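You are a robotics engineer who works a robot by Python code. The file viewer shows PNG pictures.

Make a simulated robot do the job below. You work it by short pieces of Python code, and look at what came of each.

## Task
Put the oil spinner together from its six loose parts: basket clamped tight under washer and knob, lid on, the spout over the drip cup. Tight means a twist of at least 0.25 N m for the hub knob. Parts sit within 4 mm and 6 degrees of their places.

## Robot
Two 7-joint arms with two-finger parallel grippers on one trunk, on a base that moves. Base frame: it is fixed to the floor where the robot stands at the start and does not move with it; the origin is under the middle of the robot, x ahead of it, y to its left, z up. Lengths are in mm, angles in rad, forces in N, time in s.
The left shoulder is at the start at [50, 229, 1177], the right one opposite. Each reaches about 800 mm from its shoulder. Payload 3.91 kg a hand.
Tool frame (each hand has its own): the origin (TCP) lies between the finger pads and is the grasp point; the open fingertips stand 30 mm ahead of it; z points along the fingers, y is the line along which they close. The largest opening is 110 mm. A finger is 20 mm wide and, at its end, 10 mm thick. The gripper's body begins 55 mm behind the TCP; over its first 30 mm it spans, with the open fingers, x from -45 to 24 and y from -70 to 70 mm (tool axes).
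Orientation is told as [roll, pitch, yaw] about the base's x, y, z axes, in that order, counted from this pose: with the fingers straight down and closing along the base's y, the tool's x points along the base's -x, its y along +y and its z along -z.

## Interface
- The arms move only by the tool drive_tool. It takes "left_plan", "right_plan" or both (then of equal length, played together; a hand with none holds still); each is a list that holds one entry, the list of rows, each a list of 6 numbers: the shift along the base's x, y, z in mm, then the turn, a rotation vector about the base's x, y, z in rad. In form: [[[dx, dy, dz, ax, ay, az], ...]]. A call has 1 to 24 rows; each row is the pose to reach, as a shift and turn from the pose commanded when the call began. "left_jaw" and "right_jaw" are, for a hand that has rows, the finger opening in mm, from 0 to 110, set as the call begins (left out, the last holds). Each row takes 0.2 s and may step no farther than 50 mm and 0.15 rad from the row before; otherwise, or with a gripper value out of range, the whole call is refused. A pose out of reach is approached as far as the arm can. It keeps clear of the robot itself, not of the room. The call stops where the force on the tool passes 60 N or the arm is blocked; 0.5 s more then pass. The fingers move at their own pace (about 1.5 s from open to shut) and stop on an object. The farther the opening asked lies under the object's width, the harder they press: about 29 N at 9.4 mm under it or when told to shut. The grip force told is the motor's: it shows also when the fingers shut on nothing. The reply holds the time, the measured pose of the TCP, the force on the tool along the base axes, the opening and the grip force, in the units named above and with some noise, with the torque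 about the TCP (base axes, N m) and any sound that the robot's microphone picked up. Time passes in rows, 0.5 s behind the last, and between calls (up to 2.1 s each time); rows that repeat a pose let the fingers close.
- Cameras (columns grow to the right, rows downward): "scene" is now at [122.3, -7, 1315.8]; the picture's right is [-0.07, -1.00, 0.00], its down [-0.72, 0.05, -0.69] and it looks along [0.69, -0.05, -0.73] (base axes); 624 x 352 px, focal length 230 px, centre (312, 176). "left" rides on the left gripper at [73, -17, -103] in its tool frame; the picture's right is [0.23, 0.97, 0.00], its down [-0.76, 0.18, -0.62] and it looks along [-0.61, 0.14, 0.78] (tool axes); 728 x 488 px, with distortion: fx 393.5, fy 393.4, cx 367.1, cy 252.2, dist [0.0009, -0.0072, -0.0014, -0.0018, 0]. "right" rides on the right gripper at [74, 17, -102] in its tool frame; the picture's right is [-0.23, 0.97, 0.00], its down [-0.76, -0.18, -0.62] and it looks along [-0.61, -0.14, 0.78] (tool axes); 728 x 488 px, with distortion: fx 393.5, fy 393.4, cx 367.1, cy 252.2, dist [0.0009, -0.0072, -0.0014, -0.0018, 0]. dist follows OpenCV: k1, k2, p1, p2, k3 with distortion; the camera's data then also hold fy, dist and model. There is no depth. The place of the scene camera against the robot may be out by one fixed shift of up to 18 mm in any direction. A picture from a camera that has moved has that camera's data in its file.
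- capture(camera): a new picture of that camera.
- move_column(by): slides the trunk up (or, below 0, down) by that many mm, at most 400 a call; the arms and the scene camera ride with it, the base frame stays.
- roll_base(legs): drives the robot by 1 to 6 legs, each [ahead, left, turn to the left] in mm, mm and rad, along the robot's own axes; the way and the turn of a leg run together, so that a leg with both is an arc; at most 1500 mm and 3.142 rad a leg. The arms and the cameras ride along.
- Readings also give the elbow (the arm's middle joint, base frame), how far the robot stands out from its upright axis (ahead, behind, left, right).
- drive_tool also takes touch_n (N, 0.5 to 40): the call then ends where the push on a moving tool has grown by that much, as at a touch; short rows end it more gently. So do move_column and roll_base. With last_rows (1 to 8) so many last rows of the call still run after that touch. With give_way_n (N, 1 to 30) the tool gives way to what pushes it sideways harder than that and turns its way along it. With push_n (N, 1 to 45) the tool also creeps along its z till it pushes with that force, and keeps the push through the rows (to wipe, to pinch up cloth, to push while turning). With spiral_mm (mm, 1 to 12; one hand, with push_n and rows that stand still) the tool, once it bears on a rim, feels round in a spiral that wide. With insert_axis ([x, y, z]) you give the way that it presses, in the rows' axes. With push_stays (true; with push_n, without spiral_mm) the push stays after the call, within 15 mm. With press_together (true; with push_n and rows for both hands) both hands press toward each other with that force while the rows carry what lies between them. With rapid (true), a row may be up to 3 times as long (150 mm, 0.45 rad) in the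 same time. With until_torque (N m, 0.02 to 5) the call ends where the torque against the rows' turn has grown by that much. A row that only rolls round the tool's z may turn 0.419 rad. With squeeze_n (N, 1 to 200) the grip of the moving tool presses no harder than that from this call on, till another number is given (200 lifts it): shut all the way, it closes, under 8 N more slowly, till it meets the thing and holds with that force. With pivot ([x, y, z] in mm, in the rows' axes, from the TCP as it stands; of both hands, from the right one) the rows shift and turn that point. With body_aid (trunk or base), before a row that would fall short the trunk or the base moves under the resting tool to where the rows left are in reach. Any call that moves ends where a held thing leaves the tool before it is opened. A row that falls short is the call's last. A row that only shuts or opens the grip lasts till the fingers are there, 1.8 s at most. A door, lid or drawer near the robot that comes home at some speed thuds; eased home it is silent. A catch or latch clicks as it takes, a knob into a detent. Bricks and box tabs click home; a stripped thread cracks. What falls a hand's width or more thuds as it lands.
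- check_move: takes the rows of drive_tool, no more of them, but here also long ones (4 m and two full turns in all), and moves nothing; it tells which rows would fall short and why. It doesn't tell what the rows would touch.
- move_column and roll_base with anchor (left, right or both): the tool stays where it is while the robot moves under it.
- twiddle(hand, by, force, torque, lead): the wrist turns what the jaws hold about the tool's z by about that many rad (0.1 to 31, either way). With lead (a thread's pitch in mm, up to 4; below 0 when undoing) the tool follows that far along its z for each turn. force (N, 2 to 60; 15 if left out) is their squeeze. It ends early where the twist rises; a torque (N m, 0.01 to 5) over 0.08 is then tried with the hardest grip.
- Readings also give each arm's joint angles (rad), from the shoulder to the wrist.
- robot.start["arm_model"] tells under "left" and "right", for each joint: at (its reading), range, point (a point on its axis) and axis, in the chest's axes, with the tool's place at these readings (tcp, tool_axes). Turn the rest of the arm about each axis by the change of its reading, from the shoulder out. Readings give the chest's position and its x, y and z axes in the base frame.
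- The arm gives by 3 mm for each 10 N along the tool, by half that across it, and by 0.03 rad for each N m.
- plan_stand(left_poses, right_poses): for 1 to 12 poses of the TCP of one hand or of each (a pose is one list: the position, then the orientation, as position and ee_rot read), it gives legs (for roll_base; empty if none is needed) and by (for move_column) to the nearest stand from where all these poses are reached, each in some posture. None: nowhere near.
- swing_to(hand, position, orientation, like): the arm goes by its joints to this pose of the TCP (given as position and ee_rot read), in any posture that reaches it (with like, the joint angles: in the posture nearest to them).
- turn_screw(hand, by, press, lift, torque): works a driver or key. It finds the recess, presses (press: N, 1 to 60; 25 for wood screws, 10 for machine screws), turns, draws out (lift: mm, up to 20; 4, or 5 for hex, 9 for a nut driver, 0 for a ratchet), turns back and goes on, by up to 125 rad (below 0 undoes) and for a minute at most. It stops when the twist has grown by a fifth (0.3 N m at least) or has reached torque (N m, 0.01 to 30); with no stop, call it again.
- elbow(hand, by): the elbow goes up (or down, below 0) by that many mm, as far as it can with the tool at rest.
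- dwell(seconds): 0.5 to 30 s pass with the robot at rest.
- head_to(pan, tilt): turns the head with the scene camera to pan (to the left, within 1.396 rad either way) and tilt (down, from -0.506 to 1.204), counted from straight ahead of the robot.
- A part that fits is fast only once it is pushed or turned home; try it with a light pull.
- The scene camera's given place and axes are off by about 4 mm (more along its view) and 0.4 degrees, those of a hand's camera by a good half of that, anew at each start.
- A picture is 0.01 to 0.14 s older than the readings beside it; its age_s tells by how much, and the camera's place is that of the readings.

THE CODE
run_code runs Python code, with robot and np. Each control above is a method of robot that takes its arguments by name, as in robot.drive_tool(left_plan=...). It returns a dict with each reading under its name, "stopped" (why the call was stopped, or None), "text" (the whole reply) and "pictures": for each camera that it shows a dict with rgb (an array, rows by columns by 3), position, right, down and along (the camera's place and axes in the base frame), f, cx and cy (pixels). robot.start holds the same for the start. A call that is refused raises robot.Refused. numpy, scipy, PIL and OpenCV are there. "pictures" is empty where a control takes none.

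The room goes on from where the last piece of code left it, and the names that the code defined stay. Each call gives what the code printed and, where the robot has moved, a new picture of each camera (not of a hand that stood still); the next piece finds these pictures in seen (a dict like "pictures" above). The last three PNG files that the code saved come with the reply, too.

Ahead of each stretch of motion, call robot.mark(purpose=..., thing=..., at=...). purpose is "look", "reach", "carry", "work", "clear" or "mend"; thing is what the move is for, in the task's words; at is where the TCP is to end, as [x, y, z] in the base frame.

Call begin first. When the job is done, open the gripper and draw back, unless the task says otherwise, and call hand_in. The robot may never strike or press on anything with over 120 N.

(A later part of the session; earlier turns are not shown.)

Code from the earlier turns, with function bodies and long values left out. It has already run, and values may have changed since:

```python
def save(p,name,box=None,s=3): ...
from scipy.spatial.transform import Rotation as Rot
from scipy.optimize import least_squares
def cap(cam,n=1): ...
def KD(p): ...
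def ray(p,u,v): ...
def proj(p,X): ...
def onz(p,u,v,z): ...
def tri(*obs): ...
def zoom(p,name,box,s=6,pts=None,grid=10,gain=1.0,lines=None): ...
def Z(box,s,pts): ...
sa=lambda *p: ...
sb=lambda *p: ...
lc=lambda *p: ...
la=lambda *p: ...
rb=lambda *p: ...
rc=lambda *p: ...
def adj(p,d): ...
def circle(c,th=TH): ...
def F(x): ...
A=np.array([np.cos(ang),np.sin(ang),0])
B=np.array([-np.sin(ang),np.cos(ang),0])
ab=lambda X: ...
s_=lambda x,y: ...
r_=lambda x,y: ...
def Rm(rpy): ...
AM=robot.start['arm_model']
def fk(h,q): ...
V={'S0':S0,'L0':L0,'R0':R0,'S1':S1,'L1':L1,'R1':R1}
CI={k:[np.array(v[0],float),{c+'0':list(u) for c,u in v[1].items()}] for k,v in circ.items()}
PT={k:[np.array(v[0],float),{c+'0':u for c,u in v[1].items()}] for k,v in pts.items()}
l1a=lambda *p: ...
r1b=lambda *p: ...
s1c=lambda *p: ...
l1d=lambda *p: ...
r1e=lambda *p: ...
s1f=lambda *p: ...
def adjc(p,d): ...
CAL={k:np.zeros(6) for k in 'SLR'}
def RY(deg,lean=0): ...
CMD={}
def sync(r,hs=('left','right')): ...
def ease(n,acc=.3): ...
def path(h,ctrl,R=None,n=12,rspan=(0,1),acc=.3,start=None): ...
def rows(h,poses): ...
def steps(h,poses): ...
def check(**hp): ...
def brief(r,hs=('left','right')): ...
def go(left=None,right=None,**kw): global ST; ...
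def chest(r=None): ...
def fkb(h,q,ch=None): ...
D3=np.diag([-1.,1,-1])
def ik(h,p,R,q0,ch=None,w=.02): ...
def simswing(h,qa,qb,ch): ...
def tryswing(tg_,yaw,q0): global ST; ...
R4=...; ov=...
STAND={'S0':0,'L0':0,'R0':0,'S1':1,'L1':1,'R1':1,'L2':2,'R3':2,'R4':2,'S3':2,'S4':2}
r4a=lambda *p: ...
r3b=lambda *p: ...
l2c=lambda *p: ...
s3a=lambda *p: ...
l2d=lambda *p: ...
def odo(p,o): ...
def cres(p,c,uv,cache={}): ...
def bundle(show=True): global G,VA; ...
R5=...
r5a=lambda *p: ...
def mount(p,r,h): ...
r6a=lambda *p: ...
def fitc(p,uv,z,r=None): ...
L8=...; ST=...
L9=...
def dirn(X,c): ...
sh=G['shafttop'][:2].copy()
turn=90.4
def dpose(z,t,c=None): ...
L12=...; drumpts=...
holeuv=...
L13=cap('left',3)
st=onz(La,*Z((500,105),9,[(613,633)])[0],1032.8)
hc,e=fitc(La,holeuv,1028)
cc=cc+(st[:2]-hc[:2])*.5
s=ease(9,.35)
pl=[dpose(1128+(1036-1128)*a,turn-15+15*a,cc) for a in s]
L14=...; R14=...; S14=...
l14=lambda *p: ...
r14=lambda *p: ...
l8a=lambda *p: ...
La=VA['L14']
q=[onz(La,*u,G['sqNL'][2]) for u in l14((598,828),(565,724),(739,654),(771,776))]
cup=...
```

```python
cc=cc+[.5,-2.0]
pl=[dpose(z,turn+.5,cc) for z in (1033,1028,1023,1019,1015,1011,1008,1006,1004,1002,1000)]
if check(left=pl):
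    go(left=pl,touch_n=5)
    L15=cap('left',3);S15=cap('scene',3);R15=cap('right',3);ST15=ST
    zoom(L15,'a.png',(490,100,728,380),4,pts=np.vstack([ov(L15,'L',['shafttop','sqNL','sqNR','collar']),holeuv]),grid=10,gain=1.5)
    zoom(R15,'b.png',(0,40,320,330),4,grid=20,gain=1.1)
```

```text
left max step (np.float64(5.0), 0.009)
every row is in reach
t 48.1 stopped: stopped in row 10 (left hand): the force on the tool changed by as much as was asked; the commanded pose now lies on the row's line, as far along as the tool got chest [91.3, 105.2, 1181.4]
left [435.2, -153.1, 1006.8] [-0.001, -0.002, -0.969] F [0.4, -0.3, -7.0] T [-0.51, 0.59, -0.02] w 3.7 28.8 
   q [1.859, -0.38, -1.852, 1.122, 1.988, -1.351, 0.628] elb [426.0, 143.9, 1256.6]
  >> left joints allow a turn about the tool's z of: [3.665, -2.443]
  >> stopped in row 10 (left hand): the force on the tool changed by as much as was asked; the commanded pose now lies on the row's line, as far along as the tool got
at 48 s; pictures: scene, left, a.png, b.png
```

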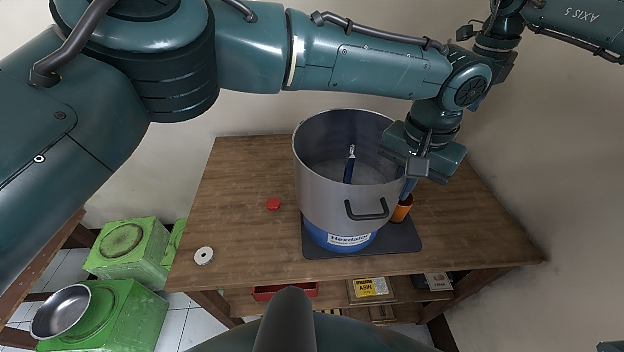

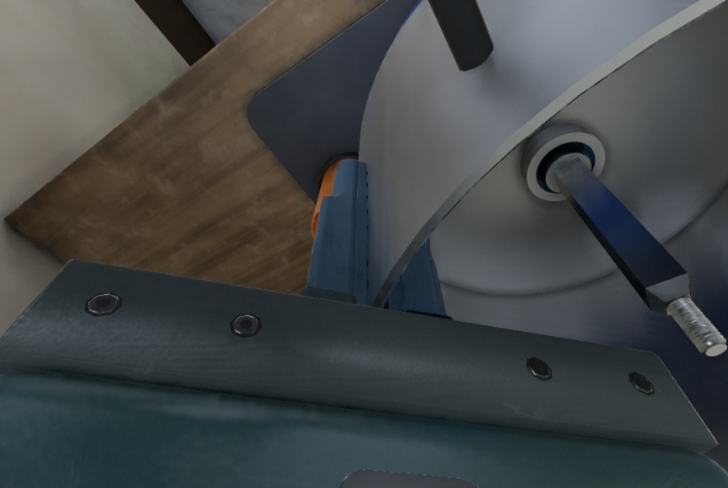

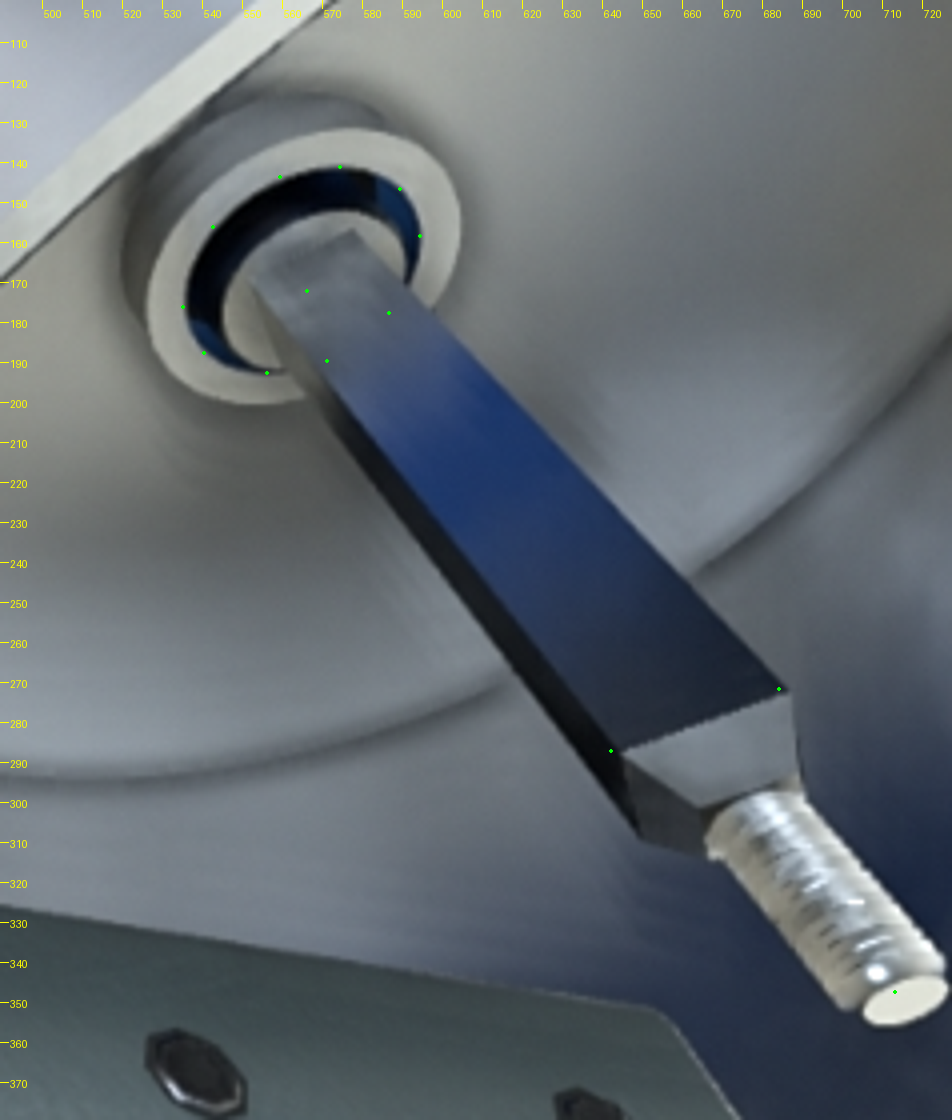

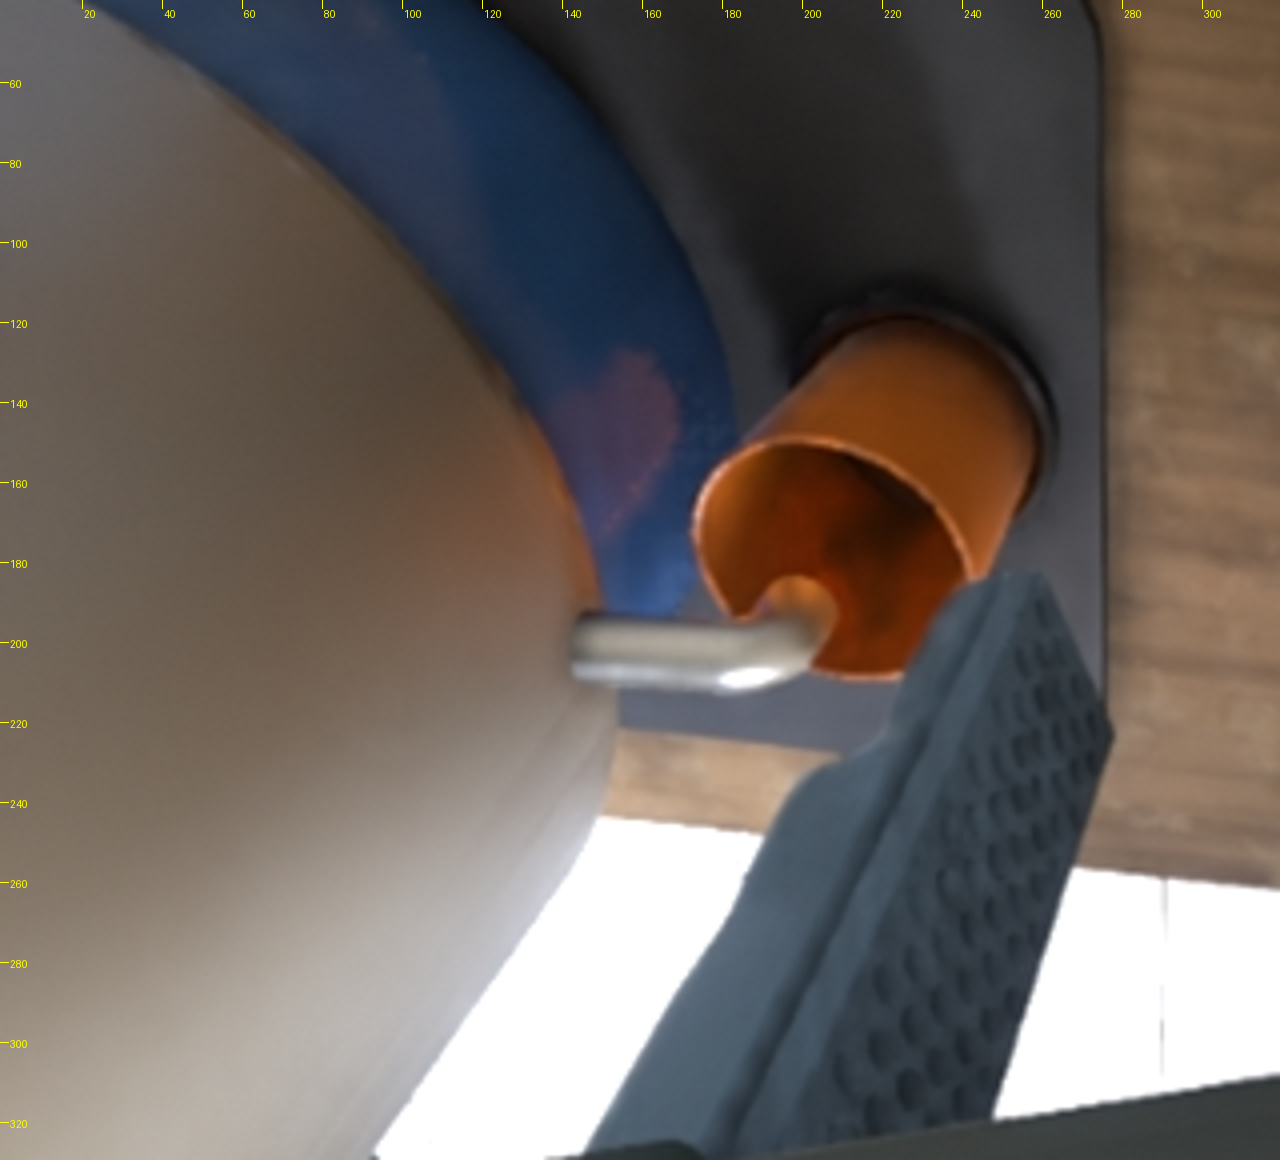

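```python
zoom(R4,'a.png',(60,0,280,220),6,grid=20,gain=1.8)
zoom(R5,'b.png',(80,0,300,220),6,grid=20,gain=1.8)
print(ST['stands out'],ST['trunk travel left (down, up)'])
```

```text
[669.0, 295.0, 295.0, 501.0] [-400.0, 103.0]
at 48 s; pictures: a.png, b.png
```

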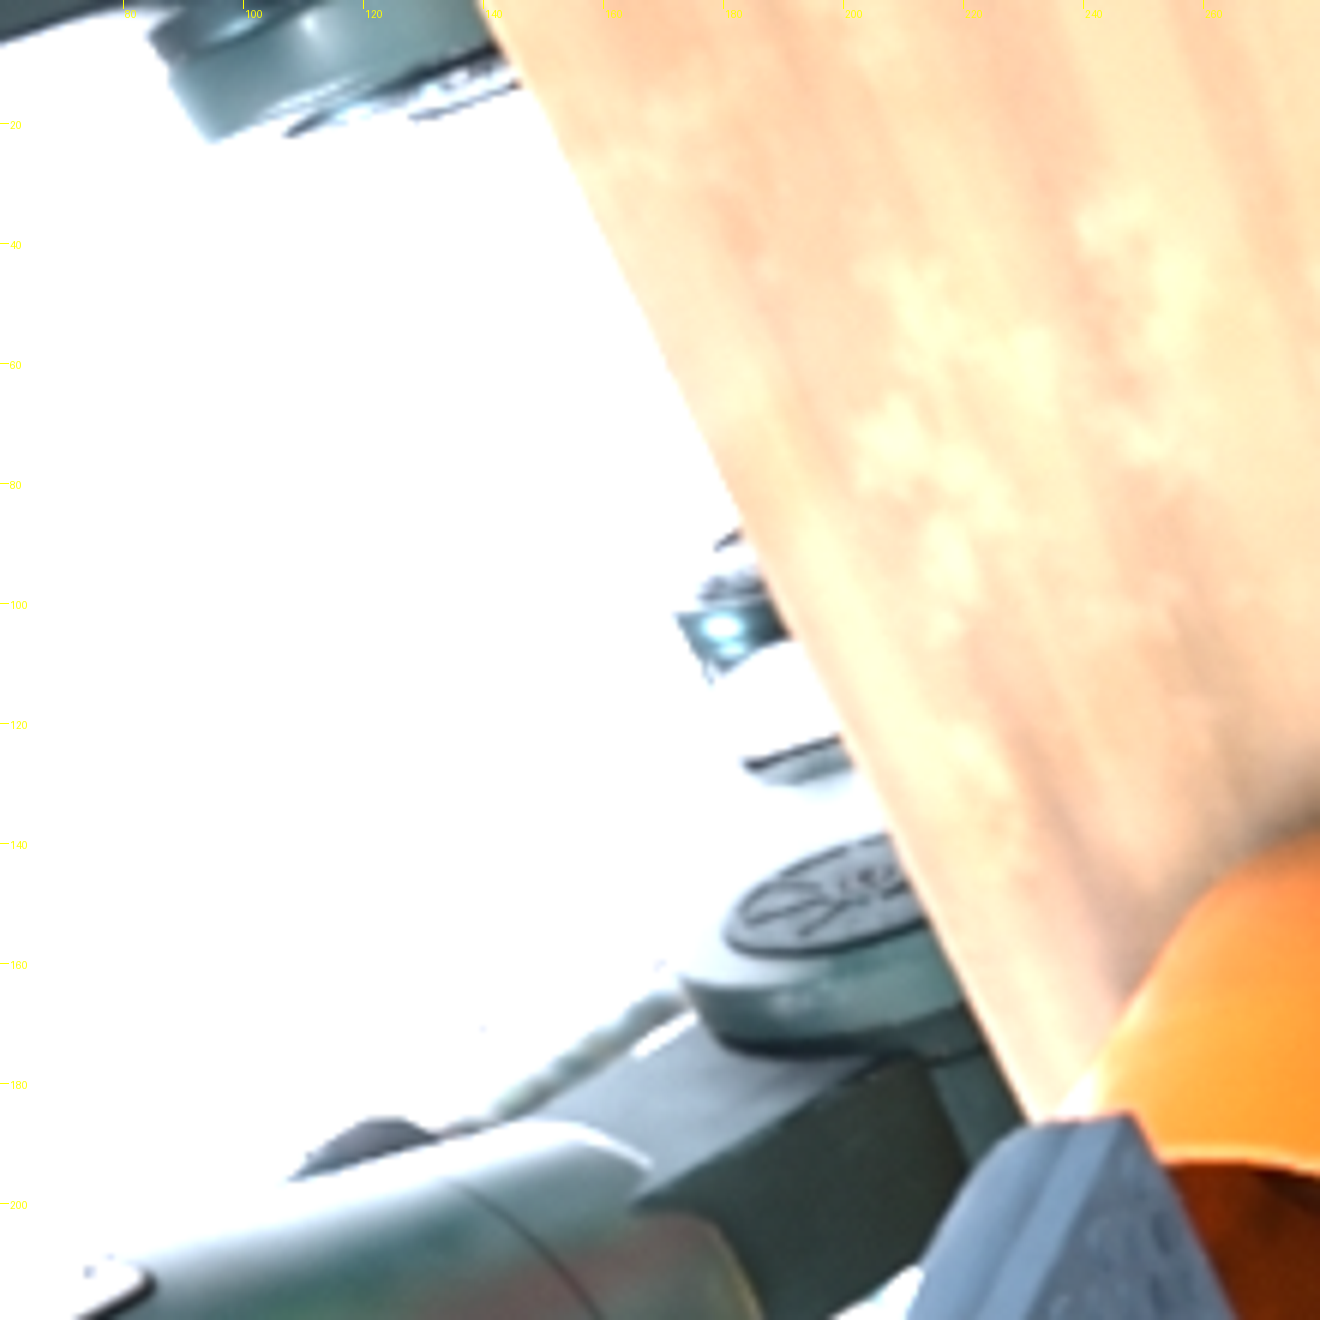

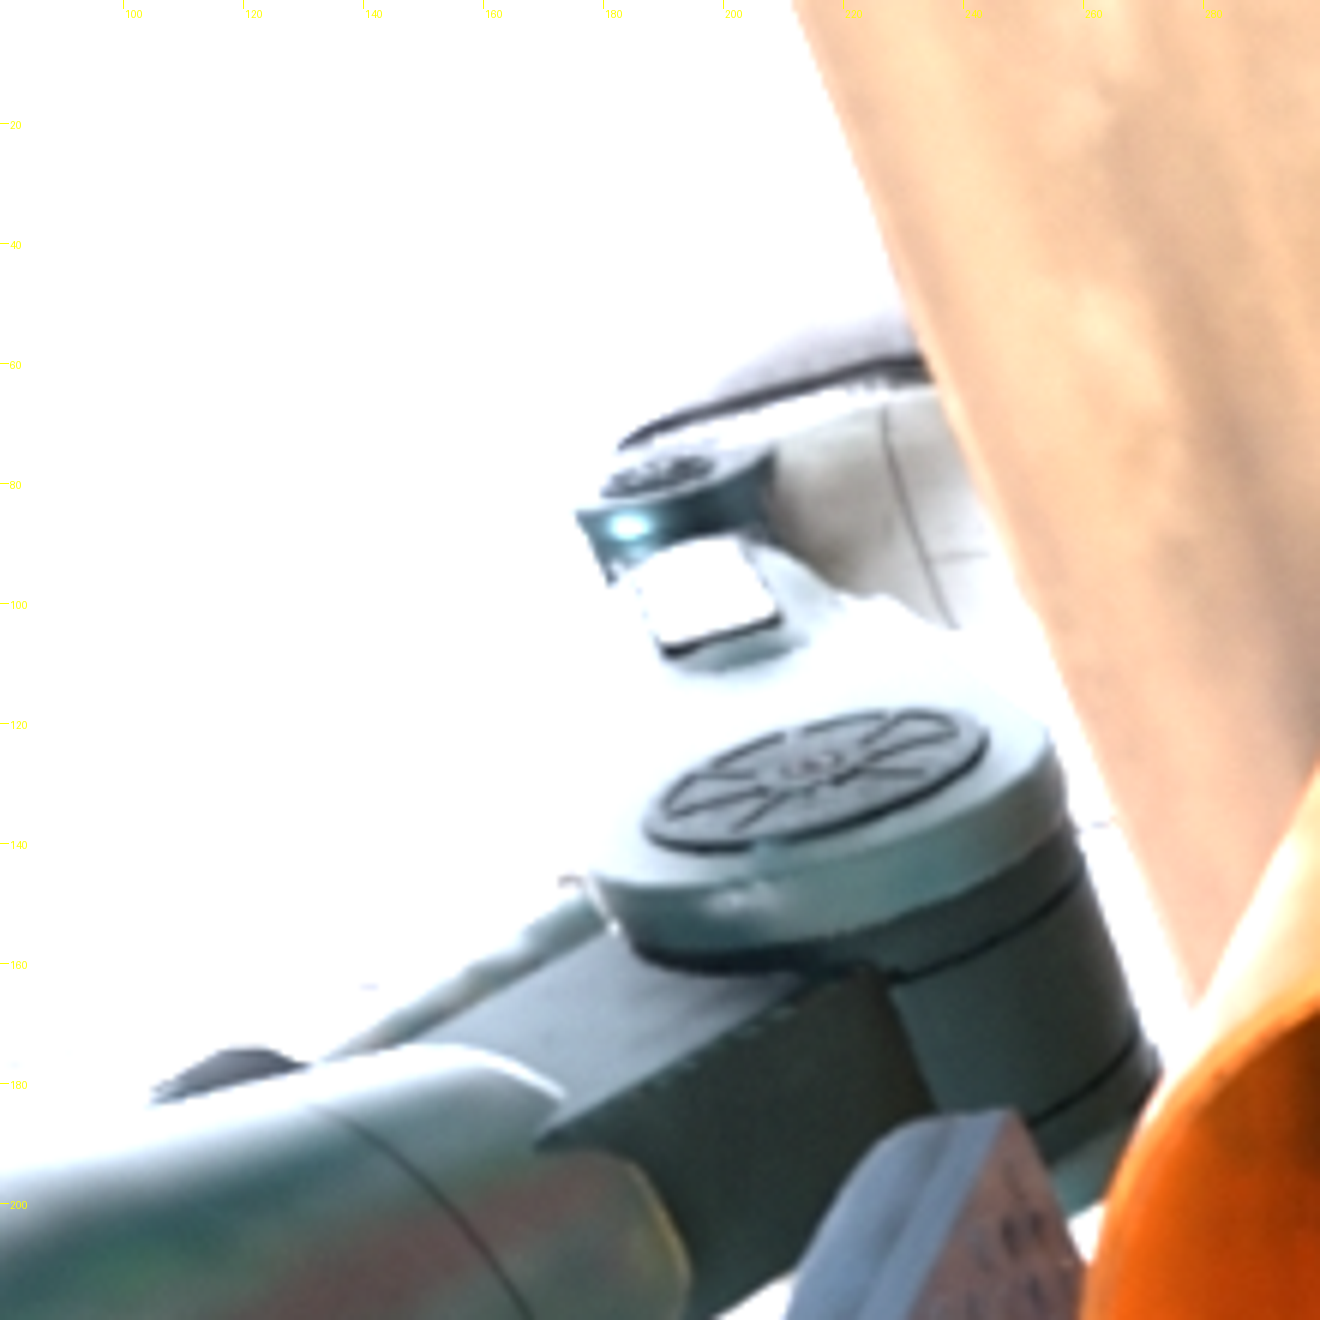

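```python
a4=lambda *p:Z((60,0),6,p);a5=lambda *p:Z((80,0),6,p)
for n,u,v in (('knee',(865,880),(810,768)),('ankle corner',(677,614),(577,512)),('label',(745,768),(663,653))):
    X,e=tri((VA['R4'],*a4(u)[0]),(VA['R5'],*a5(v)[0]));print(n,ab(X)-[71,175,0],e)
for z in (0,100): print('foot',ab(onz(VA['R5'],*a5((935,365))[0],z))-[71,175,0],ab(onz(VA['R5'],*a5((620,440))[0],z))-[71,175,0])
for z in (450,520): print('knee front',ab(onz(VA['R5'],*a5((1060,770))[0],z))-[71,175,0])
SH=np.array([529.8,-88.3])
def sdf(P):
    P=np.atleast_2d(P);d=P[:,:2]-SH;rr=np.linalg.norm(d,axis=1)
    wall=np.hypot(np.abs(rr-114),np.maximum(P[:,2]-1045,0))-2
    a=d@A[:2];b=d@B[:2]
    hd=np.sqrt(np.maximum(np.abs(np.abs(a)-128)-18,0)**2+np.maximum(np.abs(b)-34,0)**2+(P[:,2]-1015)**2)-5
    return np.minimum(np.minimum(wall,hd),P@B+463)
def armclear(h,q,ch):
    p,R,P=fkb(h,q,ch);t=np.linspace(0,1,12)[:,None]
    o={'fore':sdf(P[3]+(P[5]-P[3])*t).min()-36,'elb':sdf(P[3]).min()-68,'up':sdf(P[1]+(P[3]-P[1])*t).min()-50,'fl':sdf(p+R[:,2]*(-110-80*t)).min()-40}
    bx=np.array([[x,y,z] for x in (-24,24) for y in np.linspace(-70,70,7) for z in (-55,-80,-105)]+[[-45,y,z] for y in (-25,25) for z in (-60,-100)])
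    o['body']=sdf(p+bx@R.T).min();o['cam']=sdf(p+R@[80,17 if h=='right' else -17,-112]).min()-25
    return {k:int(v) for k,v in o.items()}
def stand(a,b,hd,z=1181): return (a*A+b*B+[0,0,z],Rot.from_euler('z',hd-10.4,degrees=True).as_matrix())
def ike(h,p,R,q0,ch,up=0):
    rg=np.array(AM[h]['range']);Rt=R.as_matrix()@D3;q0=np.array(q0,float)
    def f(q):
        a,b,P=fkb(h,q,ch);return np.r_[(a-p)/10,Rot.from_matrix(b@Rt.T).as_rotvec()*30,(P[3][2]-(P[1][2]+P[5][2])/2-up)*.002,(q-q0)*.001]
    s=least_squares(f,np.clip(q0,rg[:,0]+.06,rg[:,1]-.06),bounds=(rg[:,0]+.03,rg[:,1]-.03));return s.x,np.linalg.norm(s.fun[:6])
qr=ST['right_joint angles']
for a,b,hd,lean in ((71,120,0,30),(90,60,0,25),(80,120,15,15),(80,80,15,15),(80,60,20,5),(80,40,25,0),(80,80,25,0),(80,120,25,0),(80,0,25,0)):
    ch=stand(a,b,hd)
    for up in (15,60):
        q,e=ike('right',np.array([770,-186,877.]),RY(-169.5,-lean),qr,ch,up);print((a,b,hd,lean,up),q,round(e,2),armclear('right',q,ch))
```

```text
knee [186.81 -62.04 545.58] [0.5, 0.5]
ankle corner [ 18.04 -60.84 256.59] [1.0, 1.0]
label [129.73 -55.79 465.27] [0.8, 0.8]
foot [ 42.77 -84.39   0.  ] [-84.98 -83.     0.  ]
foot [ 78.22 -70.07 100.  ] [-36.14 -68.83 100.  ]
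knee front [ 194.78 -101.25  450.  ]
knee front [220.64 -79.94 520.  ]
(71, 120, 0, 30, 15) [ 1.41  0.2  -1.86  0.54 -1.35  0.75 -0.05] 0.0 {'fore': -6, 'elb': 46, 'up': 64, 'fl': 12, 'body': 45, 'cam': 99}
(71, 120, 0, 30, 60) [ 1.55  0.1  -2.54  0.54 -0.57  0.6  -0.21] 0.0 {'fore': -2, 'elb': 59, 'up': 77, 'fl': 12, 'body': 45, 'cam': 99}
(90, 60, 0, 25, 15) [ 1.43  0.09 -1.88  0.54 -1.41  0.85  0.1 ] 0.0 {'fore': 7, 'elb': 56, 'up': 74, 'fl': 17, 'body': 51, 'cam': 109}
(90, 60, 0, 25, 60) [ 1.57 -0.01 -2.54  0.54 -0.67  0.69 -0.03] 0.0 {'fore': 11, 'elb': 67, 'up': 85, 'fl': 17, 'body': 51, 'cam': 109}
(80, 120, 15, 15, 15) [ 1.41  0.63 -1.7   0.86 -1.56  1.05  0.15] 0.0 {'fore': 24, 'elb': 54, 'up': 72, 'fl': 33, 'body': 50, 'cam': 130}
(80, 120, 15, 15, 60) [ 1.62  0.56 -2.24  0.86 -1.12  0.87  0.09] 0.0 {'fore': 35, 'elb': 80, 'up': 98, 'fl': 33, 'body': 50, 'cam': 130}
(80, 80, 15, 15, 15) [ 1.42  0.54 -1.72  0.83 -1.57  1.06  0.21] 0.0 {'fore': 28, 'elb': 63, 'up': 81, 'fl': 33, 'body': 50, 'cam': 130}
(80, 80, 15, 15, 60) [ 1.61  0.47 -2.26  0.83 -1.1   0.87  0.15] 0.0 {'fore': 38, 'elb': 85, 'up': 103, 'fl': 33, 'body': 50, 'cam': 130}
(80, 60, 20, 5, 15) [ 1.43  0.52 -1.75  0.68 -1.46  1.23  0.14] 0.0 {'fore': 36, 'elb': 46, 'up': 64, 'fl': 54, 'body': 57, 'cam': 150}
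(80, 60, 20, 5, 60) [ 1.63  0.42 -2.46  0.68 -0.81  1.04  0.04] 0.0 {'fore': 48, 'elb': 74, 'up': 92, 'fl': 54, 'body': 57, 'cam': 150}
(80, 40, 25, 0, 15) [ 1.43  0.58 -1.75  0.67 -1.45  1.32  0.16] 0.0 {'fore': 42, 'elb': 45, 'up': 63, 'fl': 64, 'body': 63, 'cam': 160}
(80, 40, 25, 0, 60) [ 1.64  0.47 -2.48  0.67 -0.78  1.12  0.06] 0.0 {'fore': 54, 'elb': 74, 'up': 92, 'fl': 64, 'body': 63, 'cam': 160}
(80, 80, 25, 0, 15) [ 1.42  0.68 -1.71  0.74 -1.48  1.32  0.12] 0.0 {'fore': 38, 'elb': 40, 'up': 58, 'fl': 64, 'body': 63, 'cam': 160}
(80, 80, 25, 0, 60) [ 1.64  0.59 -2.38  0.74 -0.91  1.13  0.04] 0.0 {'fore': 53, 'elb': 73, 'up': 91, 'fl': 64, 'body': 63, 'cam': 160}
(80, 120, 25, 0, 15) [ 1.4   0.76 -1.69  0.77 -1.49  1.32  0.07] 0.0 {'fore': 34, 'elb': 34, 'up': 52, 'fl': 64, 'body': 63, 'cam': 160}
(80, 120, 25, 0, 60) [ 1.64  0.68 -2.34  0.77 -0.96  1.13 -0.  ] 0.0 {'fore': 50, 'elb': 70, 'up': 88, 'fl': 64, 'body': 63, 'cam': 160}
(80, 0, 25, 0, 15) [ 1.44  0.46 -1.81  0.56 -1.38  1.32  0.16] 0.0 {'fore': 42, 'elb': 46, 'up': 64, 'fl': 64, 'body': 63, 'cam': 160}
(80, 0, 25, 0, 60) [ 1.6   0.35 -2.54  0.56 -0.69  1.15  0.06] 0.0 {'fore': 51, 'elb': 66, 'up': 84, 'fl': 64, 'body': 63, 'cam': 160}
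at 48 s; pictures: none, as the robot has not moved
```

```python
ql=[1.8,0,-1.8,1.1,1.9,-1.4,0.3]
for a,b,hd in ((80,45,16),(80,30,18)):
    ch=stand(a,b,hd);print(a,b,hd)
    for n,h,p,R in (('basket','right',[770,-186,877],RY(-169.5,-15)),('basket pre','right',[768,-190,950],RY(-169.5,-15)),('basket mid','right',[760,-200,1010],RY(-169.5,-15)),('basket top','right',[530,-88,1165],RY(-190.4,-15)),('basket in','right',[530,-88,1012],RY(-190.4,-15)),('lid','right',[728,-451,825],RY(-200,-20)),
                    ('washer','left',[511,261,812],RY(0)),('knob','left',[612,81,818],RY(-40)),('shaft','left',[530,-88,1040],RY(-40)),('shaft hi','left',[530,-88,1110],RY(-40))):
        q,e=ike(h,np.array(p,float),R,qr if h=='right' else ql,ch,20);print('  ',n,q,round(e,2),armclear(h,q,ch))
```

```text
80 45 16
   basket [ 1.44  0.49 -1.79  0.82 -1.53  1.04  0.27] 0.0 {'fore': 34, 'elb': 74, 'up': 92, 'fl': 33, 'body': 50, 'cam': 130}
   basket pre [ 1.57  0.56 -1.76  0.93 -1.53  1.17  0.3 ] 0.0 {'fore': 83, 'elb': 113, 'up': 131, 'fl': 50, 'body': 36, 'cam': 141}
   basket mid [ 1.68  0.62 -1.76  1.01 -1.51  1.27  0.31] 0.0 {'fore': 130, 'elb': 147, 'up': 162, 'fl': 88, 'body': 53, 'cam': 168}
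   basket top [ 2.    0.72 -1.53  1.93 -1.41  1.74  1.48] 0.0 {'fore': 143, 'elb': 111, 'up': 129, 'fl': 199, 'body': 168, 'cam': 229}
   basket in [ 1.69  0.77 -1.66  2.08 -1.76  1.53  1.6 ] 0.0 {'fore': 116, 'elb': 104, 'up': 122, 'fl': 70, 'body': 35, 'cam': 87}
   lid [ 1.27  0.84 -1.7   0.69 -1.55  0.86  0.35] 0.0 {'fore': 113, 'elb': 81, 'up': 99, 'fl': 117, 'body': 81, 'cam': 102}
   washer [ 1.3   0.72 -1.78  1.69  1.31 -1.21  0.94] 0.0 {'fore': 197, 'elb': 417, 'up': 379, 'fl': 193, 'body': 163, 'cam': 205}
   knob [ 1.37  0.03 -1.87  0.98  1.57 -1.21  0.18] 0.0 {'fore': 36, 'elb': 213, 'up': 231, 'fl': 32, 'body': -1, 'cam': 66}
   shaft [ 1.73 -0.27 -1.61  1.06  1.74 -1.57  0.54] 0.0 {'fore': 145, 'elb': 189, 'up': 207, 'fl': 112, 'body': 61, 'cam': 84}
   shaft hi [ 1.84 -0.29 -1.52  0.98  1.81 -1.69  0.5 ] 0.0 {'fore': 200, 'elb': 213, 'up': 231, 'fl': 166, 'body': 124, 'cam': 152}
80 30 18
   basket [ 1.44  0.53 -1.77  0.86 -1.57  1.04  0.32] 0.0 {'fore': 37, 'elb': 81, 'up': 99, 'fl': 33, 'body': 50, 'cam': 130}
   basket pre [ 1.57  0.59 -1.76  0.97 -1.55  1.17  0.35] 0.0 {'fore': 85, 'elb': 119, 'up': 137, 'fl': 50, 'body': 36, 'cam': 141}
   basket mid [ 1.69  0.65 -1.76  1.05 -1.52  1.27  0.36] 0.0 {'fore': 132, 'elb': 139, 'up': 157, 'fl': 88, 'body': 53, 'cam': 168}
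   basket top [ 2.    0.72 -1.53  1.93 -1.41  1.75  1.52] 0.0 {'fore': 142, 'elb': 110, 'up': 128, 'fl': 199, 'body': 168, 'cam': 229}
   basket in [ 1.69  0.77 -1.66  2.09 -1.76  1.54  1.63] 0.0 {'fore': 117, 'elb': 103, 'up': 121, 'fl': 70, 'body': 35, 'cam': 87}
   lid [ 1.24  0.91 -1.63  0.79 -1.64  0.87  0.43] 0.0 {'fore': 93, 'elb': 61, 'up': 79, 'fl': 117, 'body': 81, 'cam': 102}
   washer [ 1.31  0.7  -1.78  1.64  1.33 -1.21  0.88] 0.0 {'fore': 197, 'elb': 411, 'up': 376, 'fl': 193, 'body': 163, 'cam': 205}
   knob [ 1.37  0.01 -1.88  0.93  1.59 -1.21  0.12] 0.0 {'fore': 36, 'elb': 206, 'up': 224, 'fl': 32, 'body': -1, 'cam': 66}
   shaft [ 1.73 -0.27 -1.61  1.07  1.74 -1.57  0.51] 0.0 {'fore': 145, 'elb': 189, 'up': 207, 'fl': 112, 'body': 61, 'cam': 84}
   shaft hi [ 1.84 -0.29 -1.52  0.99  1.81 -1.69  0.47] 0.0 {'fore': 200, 'elb': 213, 'up': 231, 'fl': 166, 'body': 124, 'cam': 152}
at 48 s; pictures: none, as the robot has not moved
```

```python
c_new,M_new=stand(80,38,17);c_now,M_now=chest();c_new[2]=c_now[2]
wpre=c_now+M_now@M_new.T@(np.array([511.3,261.3,885])-c_new);print(wpre,ab(wpre))
p,R=CMD['left']
robot.mark(purpose="clear",thing="drum with the spout",at=[float(p[0]),float(p[1]),1100])
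pl=[(p+[0,0,-1.5],R)]*3+path('left',[p+[0,0,50],p+[0,0,105],[445,-60,1125],[500,130,1125],wpre+[0,0,110],wpre],RY(-37),n=20,acc=.2,rspan=(.2,1),start=(p+[0,0,-1.5],R))
print(np.array([q[0] for q in pl]).round().tolist())
if check(left=pl):
    go(left=pl,left_jaw=30)
    L16=cap('left',3);R16=cap('right',3);S16=cap('scene',3)
    zoom(R16,'b.png',(0,40,320,330),3,grid=20,gain=1.1)
    if not ST['stopped']:
        c_now,M_now=chest();d=M_now.T@(c_new-c_now);th=np.arctan2(M_new[1,0],M_new[0,0])-np.arctan2(M_now[1,0],M_now[0,0])
        leg=Rot.from_euler('z',-th/2).apply(d);print(leg,th)
        robot.mark(purpose="reach",thing="basket",at=[770,-186,875])
        ST=robot.roll_base(legs=[[float(leg[0]),float(leg[1]),float(th)]]);brief(ST);sync(ST);print(ab(chest()[0]))
        L17=cap('left',3);R17=cap('right',3);S17=cap('scene',3)
        zoom(S17,'c.png',(160,90,560,300),4,pts=ov(S17,'S',['basrim','hub','knob','washerhole','shafttop','lid']),grid=20,gain=1.4)
```

```text
[567.81 209.46 884.79] [520.67 308.52 884.79]
[[435.0, -153.0, 1005.0], [435.0, -153.0, 1005.0], [435.0, -153.0, 1005.0], [435.0, -153.0, 1010.0], [435.0, -153.0, 1026.0], [435.0, -153.0, 1051.0], [435.0, -153.0, 1086.0], [438.0, -127.0, 1114.0], [443.0, -88.0, 1121.0], [450.0, -49.0, 1123.0], [460.0, -10.0, 1125.0], [471.0, 29.0, 1125.0], [483.0, 67.0, 1123.0], [496.0, 104.0, 1114.0], [512.0, 136.0, 1097.0], [528.0, 162.0, 1071.0], [544.0, 181.0, 1039.0], [555.0, 195.0, 1003.0], [563.0, 203.0, 964.0], [566.0, 208.0, 930.0], [568.0, 209.0, 905.0], [568.0, 209.0, 890.0], [568.0, 209.0, 885.0]]
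left max step (np.float64(40.2), 0.025)
every row is in reach
t 53.8 stopped: None chest [90.7, 105.4, 1180.1]
left [566.1, 210.2, 884.6] [0.003, 0.003, -0.648] F [0.9, 0.3, 0.3] T [-0.02, 0.0, -0.01] w 29.8 0.1 
   q [1.707, 0.693, -2.089, 1.78, 1.587, -1.131, 0.588] elb [457.9, 459.8, 1205.2]
  >> left joints allow a turn about the tool's z of: [3.491, -2.443]
[ -2.48 -82.59   1.3 ] 0.2951704562772214
t 55.4 stopped: None chest [86.5, 23.6, 1179.5]
left [510.6, 261.3, 886.3] [0.001, 0.003, -0.356] F [1.0, 1.0, 1.0] T [-0.02, 0.01, 0.0] w 29.8 0.1 
   q [1.707, 0.693, -2.089, 1.78, 1.587, -1.131, 0.588] elb [337.0, 467.6, 1206.4]
right [694.9, -291.3, 1059.4] [0.001, -0.002, -2.662] F [-0.2, -0.6, 0.1] T [-0.01, 0.02, 0.04] w 75.8 0.0 
   q [1.819, 0.796, -1.794, 1.063, -1.398, 1.618, -0.113] elb [408.9, -378.7, 1231.8]
[  80.82   38.83 1179.5 ]
at 55 s; pictures: scene, right, left, b.png, c.png
```

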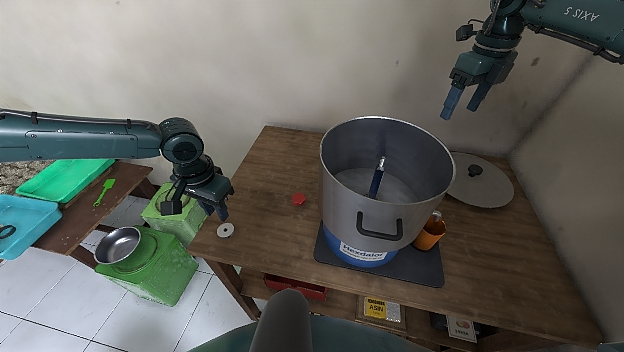

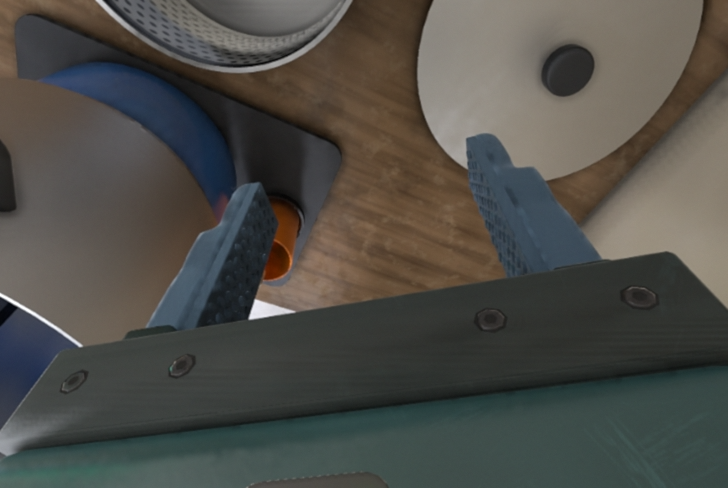

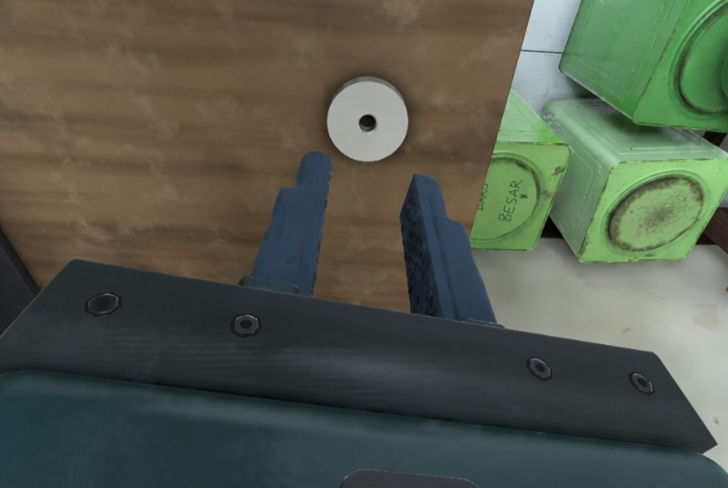

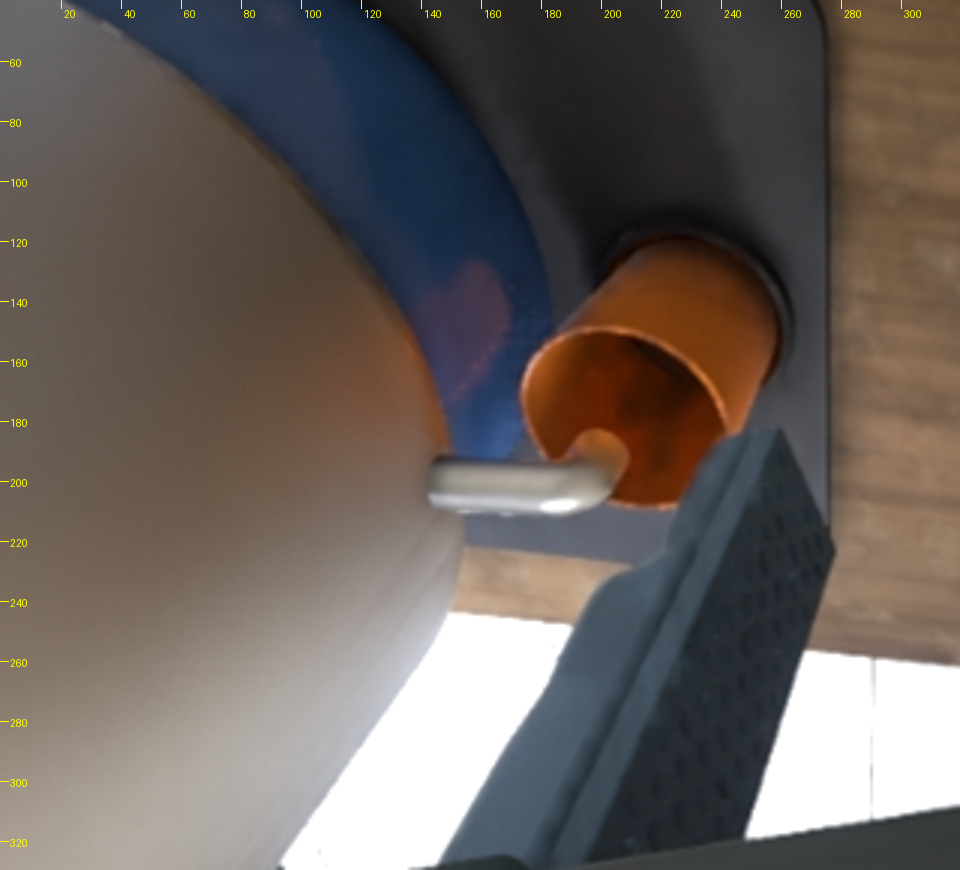

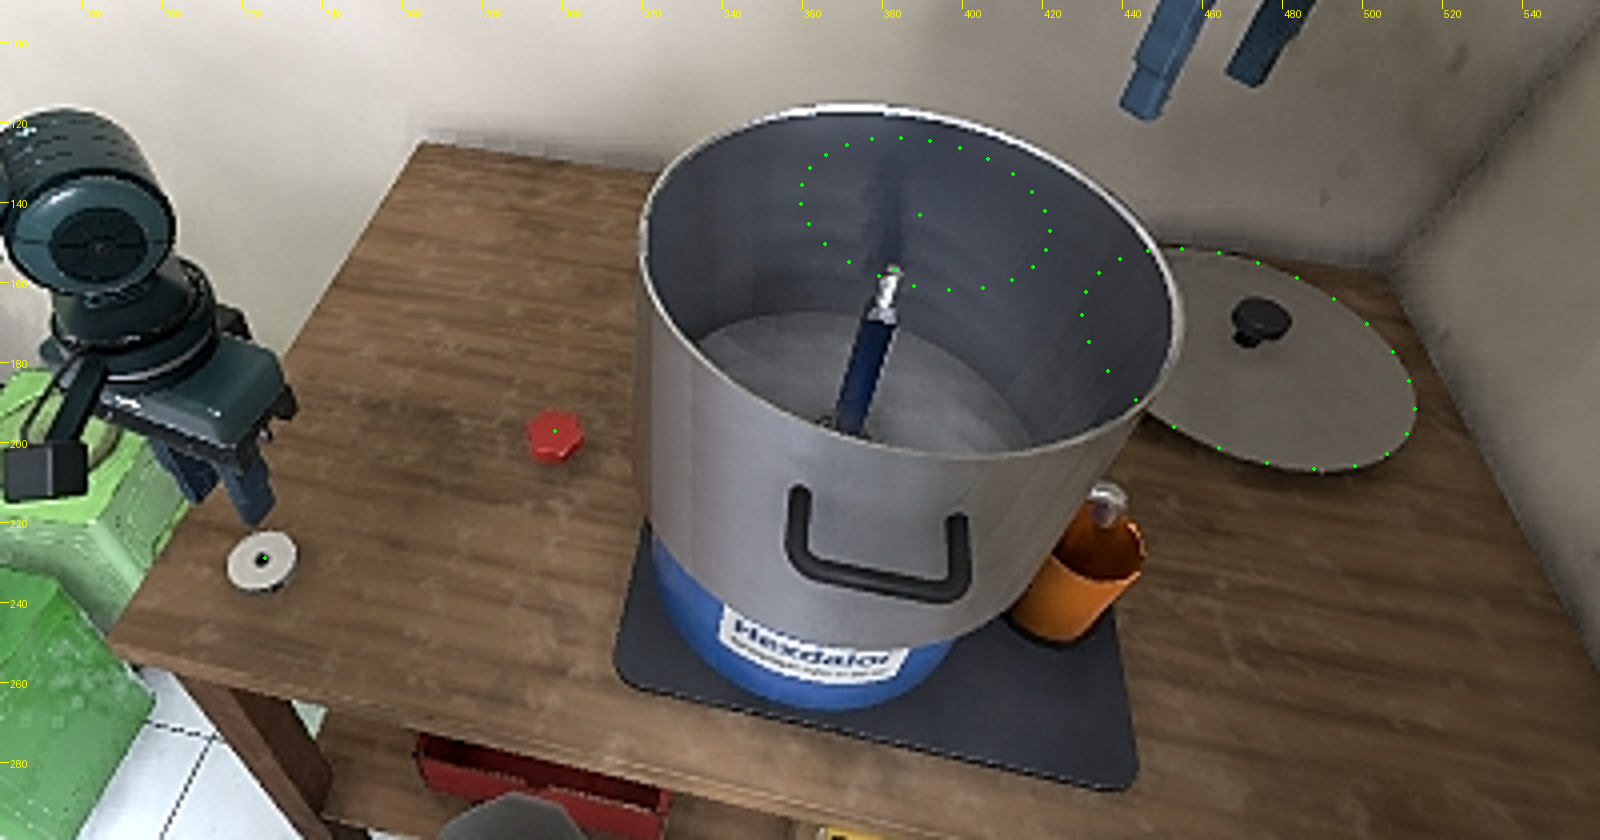

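```python
RB=RY(-169.5,-15)
pr=path('right',[[760,-205,1050],[768,-186.5,945]],RB,n=8,rspan=(0,.9))
print([armclear('right',ike('right',p,R,ST['right_joint angles'],chest(),15)[0],chest()) for p,R in pr[3::2]])
if check(right=pr+[(np.array([768,-186.5,872.]),RB)]):
    robot.mark(purpose="reach",thing="basket",at=[768,-186,875])
    go(right=pr,right_jaw=48)
    R18=cap('right',4);ST18=ST
    zoom(R18,'a.png',(120,0,620,350),3,pts=ov(R18,'R',['basrim','hub']),grid=20,gain=1.2)
    u,v=proj(R18,G['hub'])[0].astype(int);bx18=(u-60,v-60,u+60,v+60);print(bx18)
    zoom(R18,'b.png',bx18,9,pts=ov(R18,'R',['hub']),grid=20,gain=1.2)
    zoom(R17,'c.png',(400,0,728,200),4.5,pts=ov(R17,'R',['lid']),grid=20,gain=1.3)
```

```text
[{'fore': 150, 'elb': 142, 'up': 160, 'fl': 111, 'body': 64, 'cam': 177}, {'fore': 100, 'elb': 124, 'up': 141, 'fl': 62, 'body': 38, 'cam': 149}, {'fore': 78, 'elb': 109, 'up': 127, 'fl': 47, 'body': 35, 'cam': 138}]
right max step (np.float64(73.0), 0.079)
every row is in reach
t 57.3 stopped: None chest [86.5, 23.1, 1179.5]
right [768.2, -185.4, 946.1] [0.0, 0.264, -2.959] F [-0.2, 0.1, 0.2] T [0.01, -0.02, 0.02] w 48.5 0.0 
   q [1.578, 0.567, -1.787, 0.953, -1.527, 1.148, 0.33] elb [447.5, -318.3, 1178.9]
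  >> right joints allow a turn about the tool's z of: [2.618, -3.316]
(np.int64(316), np.int64(122), np.int64(436), np.int64(242))
at 57 s; pictures: scene, right, a.png, b.png, c.png
```

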